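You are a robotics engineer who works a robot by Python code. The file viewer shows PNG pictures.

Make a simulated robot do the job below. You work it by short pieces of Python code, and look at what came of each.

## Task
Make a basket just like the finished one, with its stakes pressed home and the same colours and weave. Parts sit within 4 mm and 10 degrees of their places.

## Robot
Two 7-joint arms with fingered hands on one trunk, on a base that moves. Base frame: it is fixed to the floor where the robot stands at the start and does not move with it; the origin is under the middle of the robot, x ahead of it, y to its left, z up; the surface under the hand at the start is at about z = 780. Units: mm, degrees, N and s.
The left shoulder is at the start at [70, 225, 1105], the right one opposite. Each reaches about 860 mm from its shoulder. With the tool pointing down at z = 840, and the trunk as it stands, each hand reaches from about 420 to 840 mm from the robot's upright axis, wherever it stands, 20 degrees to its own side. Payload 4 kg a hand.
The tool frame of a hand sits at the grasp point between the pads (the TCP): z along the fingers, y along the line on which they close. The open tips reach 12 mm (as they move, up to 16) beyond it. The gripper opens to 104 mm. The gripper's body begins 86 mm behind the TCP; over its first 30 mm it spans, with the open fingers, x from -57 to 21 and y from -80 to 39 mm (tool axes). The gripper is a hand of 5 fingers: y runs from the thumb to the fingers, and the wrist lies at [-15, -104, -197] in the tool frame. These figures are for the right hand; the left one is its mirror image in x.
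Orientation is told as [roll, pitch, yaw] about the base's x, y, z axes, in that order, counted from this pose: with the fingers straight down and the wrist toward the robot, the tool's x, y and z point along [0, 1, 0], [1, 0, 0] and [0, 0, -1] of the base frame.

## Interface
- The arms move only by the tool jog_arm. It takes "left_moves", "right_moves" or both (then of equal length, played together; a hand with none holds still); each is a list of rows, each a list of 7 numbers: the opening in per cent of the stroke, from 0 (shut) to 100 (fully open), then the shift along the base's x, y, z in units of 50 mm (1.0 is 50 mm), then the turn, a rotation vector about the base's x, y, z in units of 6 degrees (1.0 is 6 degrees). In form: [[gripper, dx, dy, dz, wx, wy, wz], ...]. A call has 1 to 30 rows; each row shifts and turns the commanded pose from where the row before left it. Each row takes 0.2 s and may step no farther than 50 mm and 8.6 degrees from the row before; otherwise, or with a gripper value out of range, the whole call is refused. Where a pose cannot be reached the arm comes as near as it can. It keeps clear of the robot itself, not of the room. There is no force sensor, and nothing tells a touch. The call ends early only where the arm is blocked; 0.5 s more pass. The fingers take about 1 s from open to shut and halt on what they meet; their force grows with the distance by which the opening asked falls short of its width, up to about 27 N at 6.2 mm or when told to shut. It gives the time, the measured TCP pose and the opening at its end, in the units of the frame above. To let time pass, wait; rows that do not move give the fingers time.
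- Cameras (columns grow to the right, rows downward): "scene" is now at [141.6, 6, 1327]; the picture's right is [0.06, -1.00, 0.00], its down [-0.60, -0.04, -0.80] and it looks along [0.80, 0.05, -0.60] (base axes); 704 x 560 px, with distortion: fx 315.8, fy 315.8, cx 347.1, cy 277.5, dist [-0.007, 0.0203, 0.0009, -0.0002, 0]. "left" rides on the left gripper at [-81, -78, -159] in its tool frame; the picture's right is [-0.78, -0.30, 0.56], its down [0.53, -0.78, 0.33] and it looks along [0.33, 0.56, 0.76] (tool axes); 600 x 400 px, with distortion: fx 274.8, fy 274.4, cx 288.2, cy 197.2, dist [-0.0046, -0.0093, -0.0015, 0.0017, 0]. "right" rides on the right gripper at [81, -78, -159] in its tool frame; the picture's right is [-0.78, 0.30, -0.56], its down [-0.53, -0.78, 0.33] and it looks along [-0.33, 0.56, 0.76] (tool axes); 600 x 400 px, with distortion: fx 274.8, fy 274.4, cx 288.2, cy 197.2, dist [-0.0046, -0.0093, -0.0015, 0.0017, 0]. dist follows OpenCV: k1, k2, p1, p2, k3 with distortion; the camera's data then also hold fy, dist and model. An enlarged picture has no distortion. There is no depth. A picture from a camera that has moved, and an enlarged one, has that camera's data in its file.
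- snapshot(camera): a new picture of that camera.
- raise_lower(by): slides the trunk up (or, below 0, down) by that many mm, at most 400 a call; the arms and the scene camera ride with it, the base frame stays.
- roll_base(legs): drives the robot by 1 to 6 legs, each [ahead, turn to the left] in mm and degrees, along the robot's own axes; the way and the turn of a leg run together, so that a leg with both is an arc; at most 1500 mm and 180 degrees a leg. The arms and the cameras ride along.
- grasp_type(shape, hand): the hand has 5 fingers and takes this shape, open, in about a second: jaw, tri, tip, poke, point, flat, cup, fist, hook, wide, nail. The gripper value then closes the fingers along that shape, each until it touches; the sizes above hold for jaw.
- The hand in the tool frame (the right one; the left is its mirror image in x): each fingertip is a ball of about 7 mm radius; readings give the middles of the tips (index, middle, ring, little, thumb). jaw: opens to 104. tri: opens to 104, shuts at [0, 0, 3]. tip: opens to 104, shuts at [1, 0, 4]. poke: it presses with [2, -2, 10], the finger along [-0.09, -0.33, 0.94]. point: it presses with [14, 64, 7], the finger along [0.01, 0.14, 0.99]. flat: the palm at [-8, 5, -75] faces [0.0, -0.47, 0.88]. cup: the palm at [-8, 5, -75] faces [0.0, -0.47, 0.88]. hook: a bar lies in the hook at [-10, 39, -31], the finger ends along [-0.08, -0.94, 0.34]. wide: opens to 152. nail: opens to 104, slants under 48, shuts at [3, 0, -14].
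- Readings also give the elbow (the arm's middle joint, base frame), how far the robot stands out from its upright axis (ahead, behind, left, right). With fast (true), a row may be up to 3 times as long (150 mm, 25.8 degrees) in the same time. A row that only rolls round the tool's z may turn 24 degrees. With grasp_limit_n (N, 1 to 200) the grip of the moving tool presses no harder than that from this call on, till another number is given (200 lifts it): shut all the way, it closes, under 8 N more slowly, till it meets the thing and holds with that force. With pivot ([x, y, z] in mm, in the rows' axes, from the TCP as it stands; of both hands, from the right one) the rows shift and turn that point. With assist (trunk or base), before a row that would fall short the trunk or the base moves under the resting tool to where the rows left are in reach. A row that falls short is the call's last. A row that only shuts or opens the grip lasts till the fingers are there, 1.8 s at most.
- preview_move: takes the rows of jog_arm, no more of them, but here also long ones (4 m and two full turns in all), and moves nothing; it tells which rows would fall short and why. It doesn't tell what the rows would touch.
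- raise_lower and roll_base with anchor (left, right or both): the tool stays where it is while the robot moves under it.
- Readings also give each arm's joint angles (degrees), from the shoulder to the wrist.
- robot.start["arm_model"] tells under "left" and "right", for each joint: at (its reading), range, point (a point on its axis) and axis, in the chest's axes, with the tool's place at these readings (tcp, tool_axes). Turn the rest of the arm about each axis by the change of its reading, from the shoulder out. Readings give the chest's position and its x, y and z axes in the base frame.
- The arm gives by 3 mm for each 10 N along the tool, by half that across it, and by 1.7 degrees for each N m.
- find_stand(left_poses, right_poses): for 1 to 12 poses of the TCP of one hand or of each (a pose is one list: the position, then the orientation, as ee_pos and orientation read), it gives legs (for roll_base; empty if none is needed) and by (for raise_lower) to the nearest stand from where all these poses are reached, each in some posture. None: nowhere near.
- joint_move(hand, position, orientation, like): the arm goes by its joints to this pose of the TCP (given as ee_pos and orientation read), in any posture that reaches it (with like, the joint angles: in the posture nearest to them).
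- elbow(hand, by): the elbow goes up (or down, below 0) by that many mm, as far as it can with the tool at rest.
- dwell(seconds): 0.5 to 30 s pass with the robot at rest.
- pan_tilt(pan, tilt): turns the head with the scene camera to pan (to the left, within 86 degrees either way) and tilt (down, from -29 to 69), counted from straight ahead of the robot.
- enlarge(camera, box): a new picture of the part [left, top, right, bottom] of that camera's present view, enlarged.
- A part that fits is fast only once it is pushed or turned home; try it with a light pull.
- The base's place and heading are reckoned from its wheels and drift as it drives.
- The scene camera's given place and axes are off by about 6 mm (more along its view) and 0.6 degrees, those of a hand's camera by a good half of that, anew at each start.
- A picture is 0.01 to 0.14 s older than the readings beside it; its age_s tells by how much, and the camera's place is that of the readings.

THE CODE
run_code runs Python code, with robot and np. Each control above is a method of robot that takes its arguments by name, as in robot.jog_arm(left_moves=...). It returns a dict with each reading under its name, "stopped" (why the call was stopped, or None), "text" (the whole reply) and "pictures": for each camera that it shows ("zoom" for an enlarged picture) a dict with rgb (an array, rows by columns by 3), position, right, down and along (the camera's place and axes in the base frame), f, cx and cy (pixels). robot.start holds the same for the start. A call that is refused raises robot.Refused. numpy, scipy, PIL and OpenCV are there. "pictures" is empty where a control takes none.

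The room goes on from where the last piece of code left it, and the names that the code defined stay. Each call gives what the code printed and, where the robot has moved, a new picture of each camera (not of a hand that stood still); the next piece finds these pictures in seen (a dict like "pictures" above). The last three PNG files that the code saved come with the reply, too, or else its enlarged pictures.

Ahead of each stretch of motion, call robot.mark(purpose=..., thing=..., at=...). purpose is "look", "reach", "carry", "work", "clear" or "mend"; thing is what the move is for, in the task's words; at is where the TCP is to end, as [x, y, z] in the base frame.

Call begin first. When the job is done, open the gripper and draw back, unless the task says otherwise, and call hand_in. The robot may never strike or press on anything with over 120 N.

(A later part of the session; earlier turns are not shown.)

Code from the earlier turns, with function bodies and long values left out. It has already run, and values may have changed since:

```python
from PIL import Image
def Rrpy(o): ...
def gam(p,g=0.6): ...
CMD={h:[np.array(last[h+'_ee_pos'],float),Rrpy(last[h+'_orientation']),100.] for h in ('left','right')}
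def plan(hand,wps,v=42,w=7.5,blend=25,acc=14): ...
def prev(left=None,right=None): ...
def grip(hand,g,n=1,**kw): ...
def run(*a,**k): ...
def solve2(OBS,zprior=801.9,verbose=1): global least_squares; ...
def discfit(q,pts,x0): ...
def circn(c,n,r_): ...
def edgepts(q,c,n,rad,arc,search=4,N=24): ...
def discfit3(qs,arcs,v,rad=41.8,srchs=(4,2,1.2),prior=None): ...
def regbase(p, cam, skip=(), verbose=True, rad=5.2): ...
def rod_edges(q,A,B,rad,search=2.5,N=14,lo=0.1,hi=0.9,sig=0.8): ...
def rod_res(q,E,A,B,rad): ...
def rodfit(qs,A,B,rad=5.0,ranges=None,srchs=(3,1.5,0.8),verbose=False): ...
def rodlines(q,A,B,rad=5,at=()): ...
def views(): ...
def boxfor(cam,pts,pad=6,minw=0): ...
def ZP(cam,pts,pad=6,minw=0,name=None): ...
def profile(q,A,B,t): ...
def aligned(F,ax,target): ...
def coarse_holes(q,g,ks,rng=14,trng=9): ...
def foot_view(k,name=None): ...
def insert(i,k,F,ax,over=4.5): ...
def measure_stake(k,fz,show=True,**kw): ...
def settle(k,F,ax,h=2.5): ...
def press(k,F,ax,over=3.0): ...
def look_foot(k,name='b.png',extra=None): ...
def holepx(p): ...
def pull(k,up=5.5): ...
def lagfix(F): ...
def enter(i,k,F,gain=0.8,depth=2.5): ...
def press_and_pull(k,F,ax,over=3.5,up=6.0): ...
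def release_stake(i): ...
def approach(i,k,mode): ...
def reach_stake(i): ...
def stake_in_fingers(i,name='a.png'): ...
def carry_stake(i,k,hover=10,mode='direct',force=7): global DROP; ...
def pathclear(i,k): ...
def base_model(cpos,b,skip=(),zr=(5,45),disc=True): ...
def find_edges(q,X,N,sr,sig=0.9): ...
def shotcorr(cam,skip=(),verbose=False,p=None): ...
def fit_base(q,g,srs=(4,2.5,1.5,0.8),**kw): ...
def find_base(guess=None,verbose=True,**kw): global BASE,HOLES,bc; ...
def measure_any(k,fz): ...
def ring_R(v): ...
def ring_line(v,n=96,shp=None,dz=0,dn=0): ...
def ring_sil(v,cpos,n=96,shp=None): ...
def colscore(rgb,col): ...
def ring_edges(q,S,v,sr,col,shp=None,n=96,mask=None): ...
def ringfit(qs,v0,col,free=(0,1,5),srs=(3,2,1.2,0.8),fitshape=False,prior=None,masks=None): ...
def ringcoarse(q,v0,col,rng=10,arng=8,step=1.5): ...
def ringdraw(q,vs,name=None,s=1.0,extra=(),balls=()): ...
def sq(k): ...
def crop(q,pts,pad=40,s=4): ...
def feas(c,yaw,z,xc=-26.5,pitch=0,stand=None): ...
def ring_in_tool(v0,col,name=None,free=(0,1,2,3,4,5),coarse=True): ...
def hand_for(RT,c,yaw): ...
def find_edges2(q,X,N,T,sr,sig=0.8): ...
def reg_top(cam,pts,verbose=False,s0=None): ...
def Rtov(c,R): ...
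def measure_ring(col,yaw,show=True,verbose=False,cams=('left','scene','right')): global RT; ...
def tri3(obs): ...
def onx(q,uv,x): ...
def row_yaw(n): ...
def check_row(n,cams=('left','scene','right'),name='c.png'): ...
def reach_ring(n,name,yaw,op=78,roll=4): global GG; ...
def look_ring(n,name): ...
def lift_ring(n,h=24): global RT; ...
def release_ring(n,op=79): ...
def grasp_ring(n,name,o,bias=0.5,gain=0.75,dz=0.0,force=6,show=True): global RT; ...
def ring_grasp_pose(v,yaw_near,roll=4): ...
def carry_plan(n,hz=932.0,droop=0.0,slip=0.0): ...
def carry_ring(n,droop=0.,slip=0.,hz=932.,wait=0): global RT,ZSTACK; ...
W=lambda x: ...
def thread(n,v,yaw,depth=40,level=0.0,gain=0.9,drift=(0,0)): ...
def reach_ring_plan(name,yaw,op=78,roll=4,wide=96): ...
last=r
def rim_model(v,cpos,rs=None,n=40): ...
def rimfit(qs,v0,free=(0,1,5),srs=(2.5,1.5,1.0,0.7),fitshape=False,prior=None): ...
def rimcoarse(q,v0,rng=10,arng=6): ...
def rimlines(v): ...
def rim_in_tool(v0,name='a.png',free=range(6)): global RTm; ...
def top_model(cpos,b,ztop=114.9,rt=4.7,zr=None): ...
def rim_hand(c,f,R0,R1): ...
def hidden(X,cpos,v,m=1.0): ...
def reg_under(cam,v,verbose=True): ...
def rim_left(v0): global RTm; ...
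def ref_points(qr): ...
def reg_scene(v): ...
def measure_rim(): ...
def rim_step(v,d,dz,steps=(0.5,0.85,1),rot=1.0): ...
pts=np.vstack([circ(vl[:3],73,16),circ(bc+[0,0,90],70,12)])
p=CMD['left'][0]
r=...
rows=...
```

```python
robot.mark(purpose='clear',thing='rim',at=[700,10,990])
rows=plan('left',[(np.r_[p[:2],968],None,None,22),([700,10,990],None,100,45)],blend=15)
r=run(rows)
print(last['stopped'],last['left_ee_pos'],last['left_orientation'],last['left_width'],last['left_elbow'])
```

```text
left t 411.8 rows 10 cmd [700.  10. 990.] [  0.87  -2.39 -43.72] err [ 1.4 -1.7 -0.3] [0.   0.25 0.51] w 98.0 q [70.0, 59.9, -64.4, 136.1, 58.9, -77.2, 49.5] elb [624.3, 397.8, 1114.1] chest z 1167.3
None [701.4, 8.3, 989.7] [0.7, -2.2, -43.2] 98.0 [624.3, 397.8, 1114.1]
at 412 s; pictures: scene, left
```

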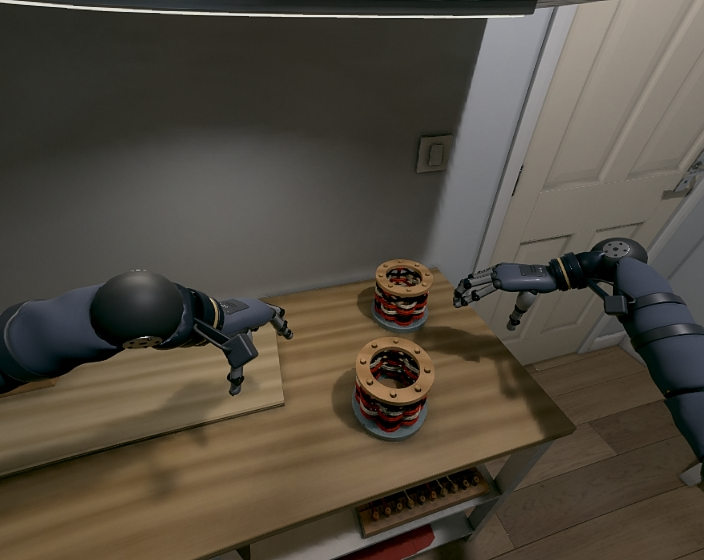

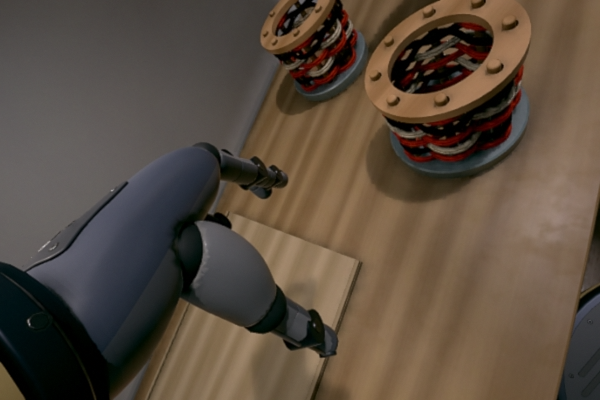

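```python
from PIL import Image
def zz(cam,box):
    r=robot.enlarge(camera=cam,box=box); return r['pictures']['zoom']
def brighten(a,g=0.65): return (255*(a/255.)**g).astype(np.uint8)
a=zz('scene',[335,325,455,450]); b=zz('scene',[358,250,448,344])
A=Image.fromarray(brighten(a['rgb'])).resize((700,729)); B=Image.fromarray(brighten(b['rgb'])).resize((698,729))
im=Image.new('RGB',(1398,729)); im.paste(A,(0,0)); im.paste(B,(700,0)); im.save('fa.png')
a2=zz('left',[355,0,545,190]); b2=zz('left',[250,0,375,125])
A=Image.fromarray(brighten(a2['rgb'])).resize((700,700)); B=Image.fromarray(brighten(b2['rgb'])).resize((700,700))
im=Image.new('RGB',(1400,700)); im.paste(A,(0,0)); im.paste(B,(700,0)); im.save('fb.png')
s=robot.snapshot(camera='right')['pictures']['right']; Image.fromarray(brighten(s['rgb'])).save('fc.png')
```

```text
at 412 s; pictures: fa.png, fb.png, fc.png
```

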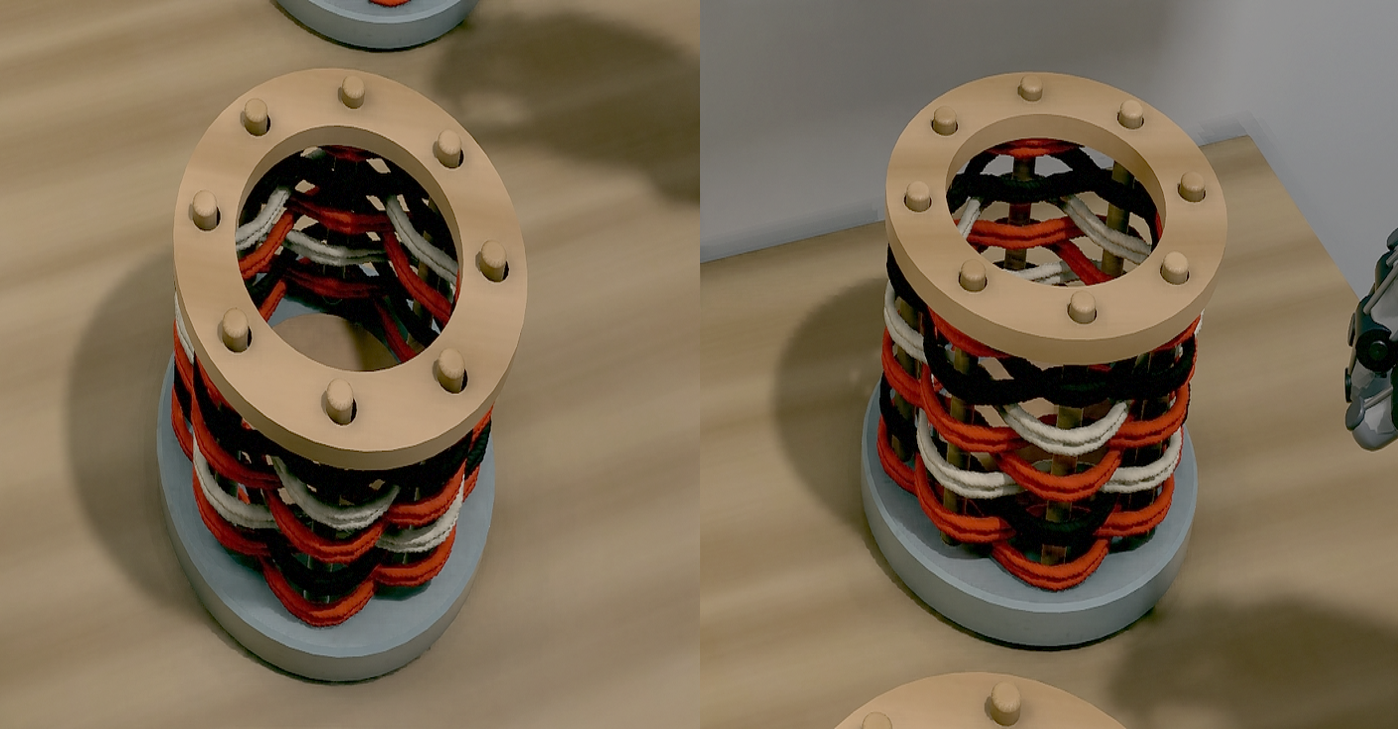

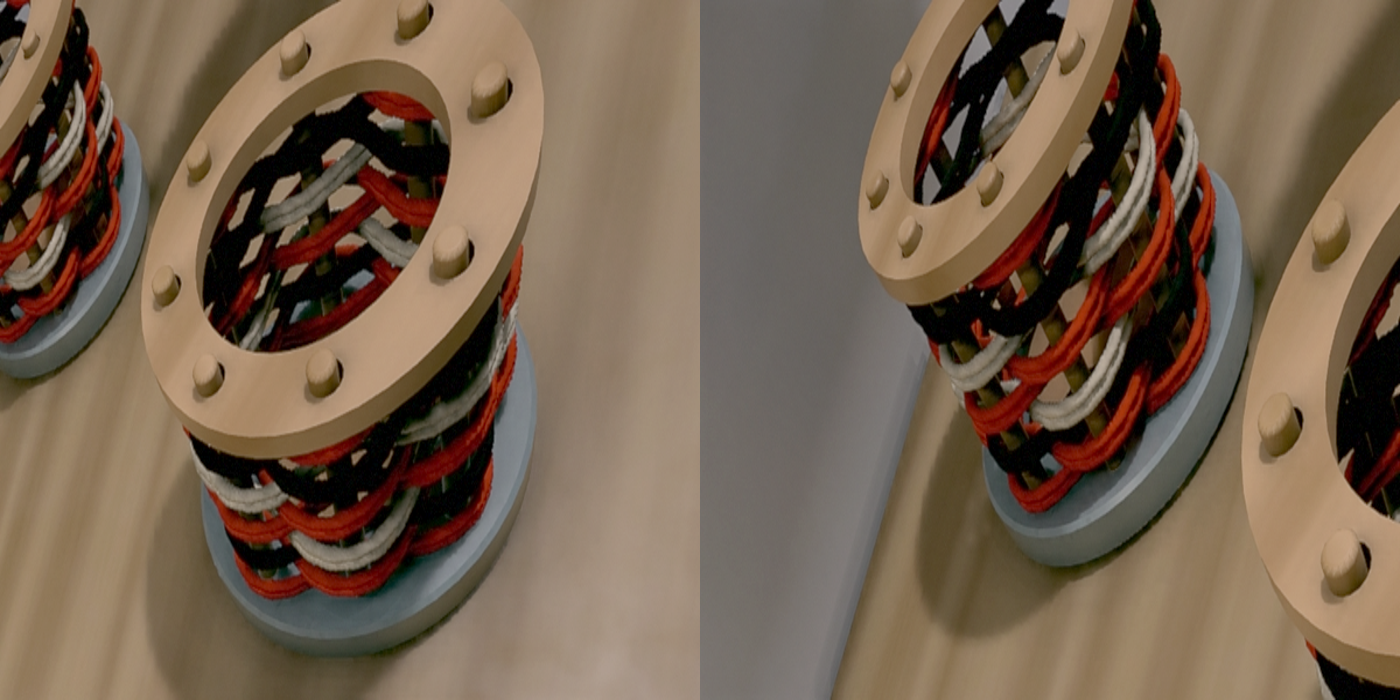

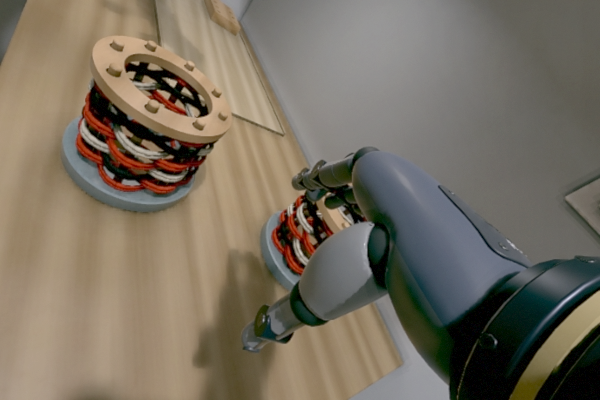

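```python
a=zz('right',[50,25,245,220]); Image.fromarray(brighten(a['rgb'],0.8)).resize((900,900)).save('fd.png')
for h in('left','right'):
    R=Rrpy(last[h+'_orientation']); T=np.array(last[h+'_ee_pos'])+np.array(last[h+'_fingertips'])@R.T
    for nm,c in(('own',(684.1,-214.2)),('model',(930,-340))):
        d=np.hypot(np.maximum(np.linalg.norm(T[:,:2]-c,axis=1)-70,0),np.maximum(T[:,2]-917,0)); print(h,nm,d.min().round(0))
```

```text
left own 135.0
left model 297.0
right own 112.0
right model 99.0
at 412 s; pictures: fd.png
```

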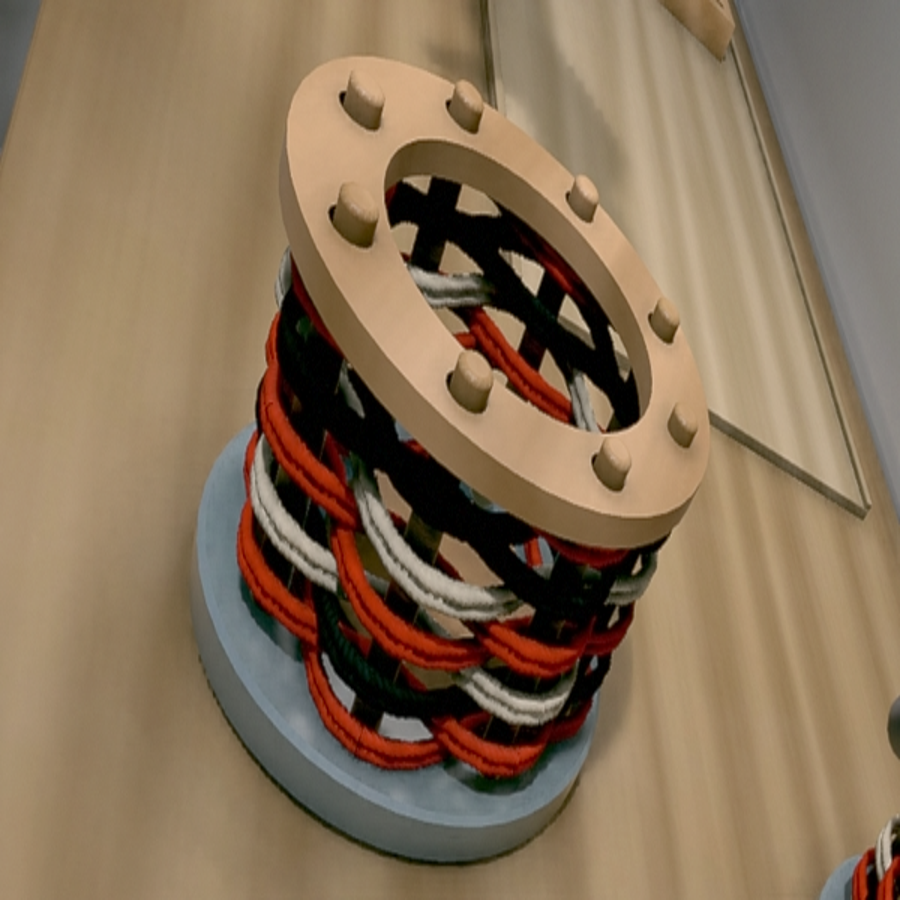

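Request:
hand_in()

```text
Handed in.
```

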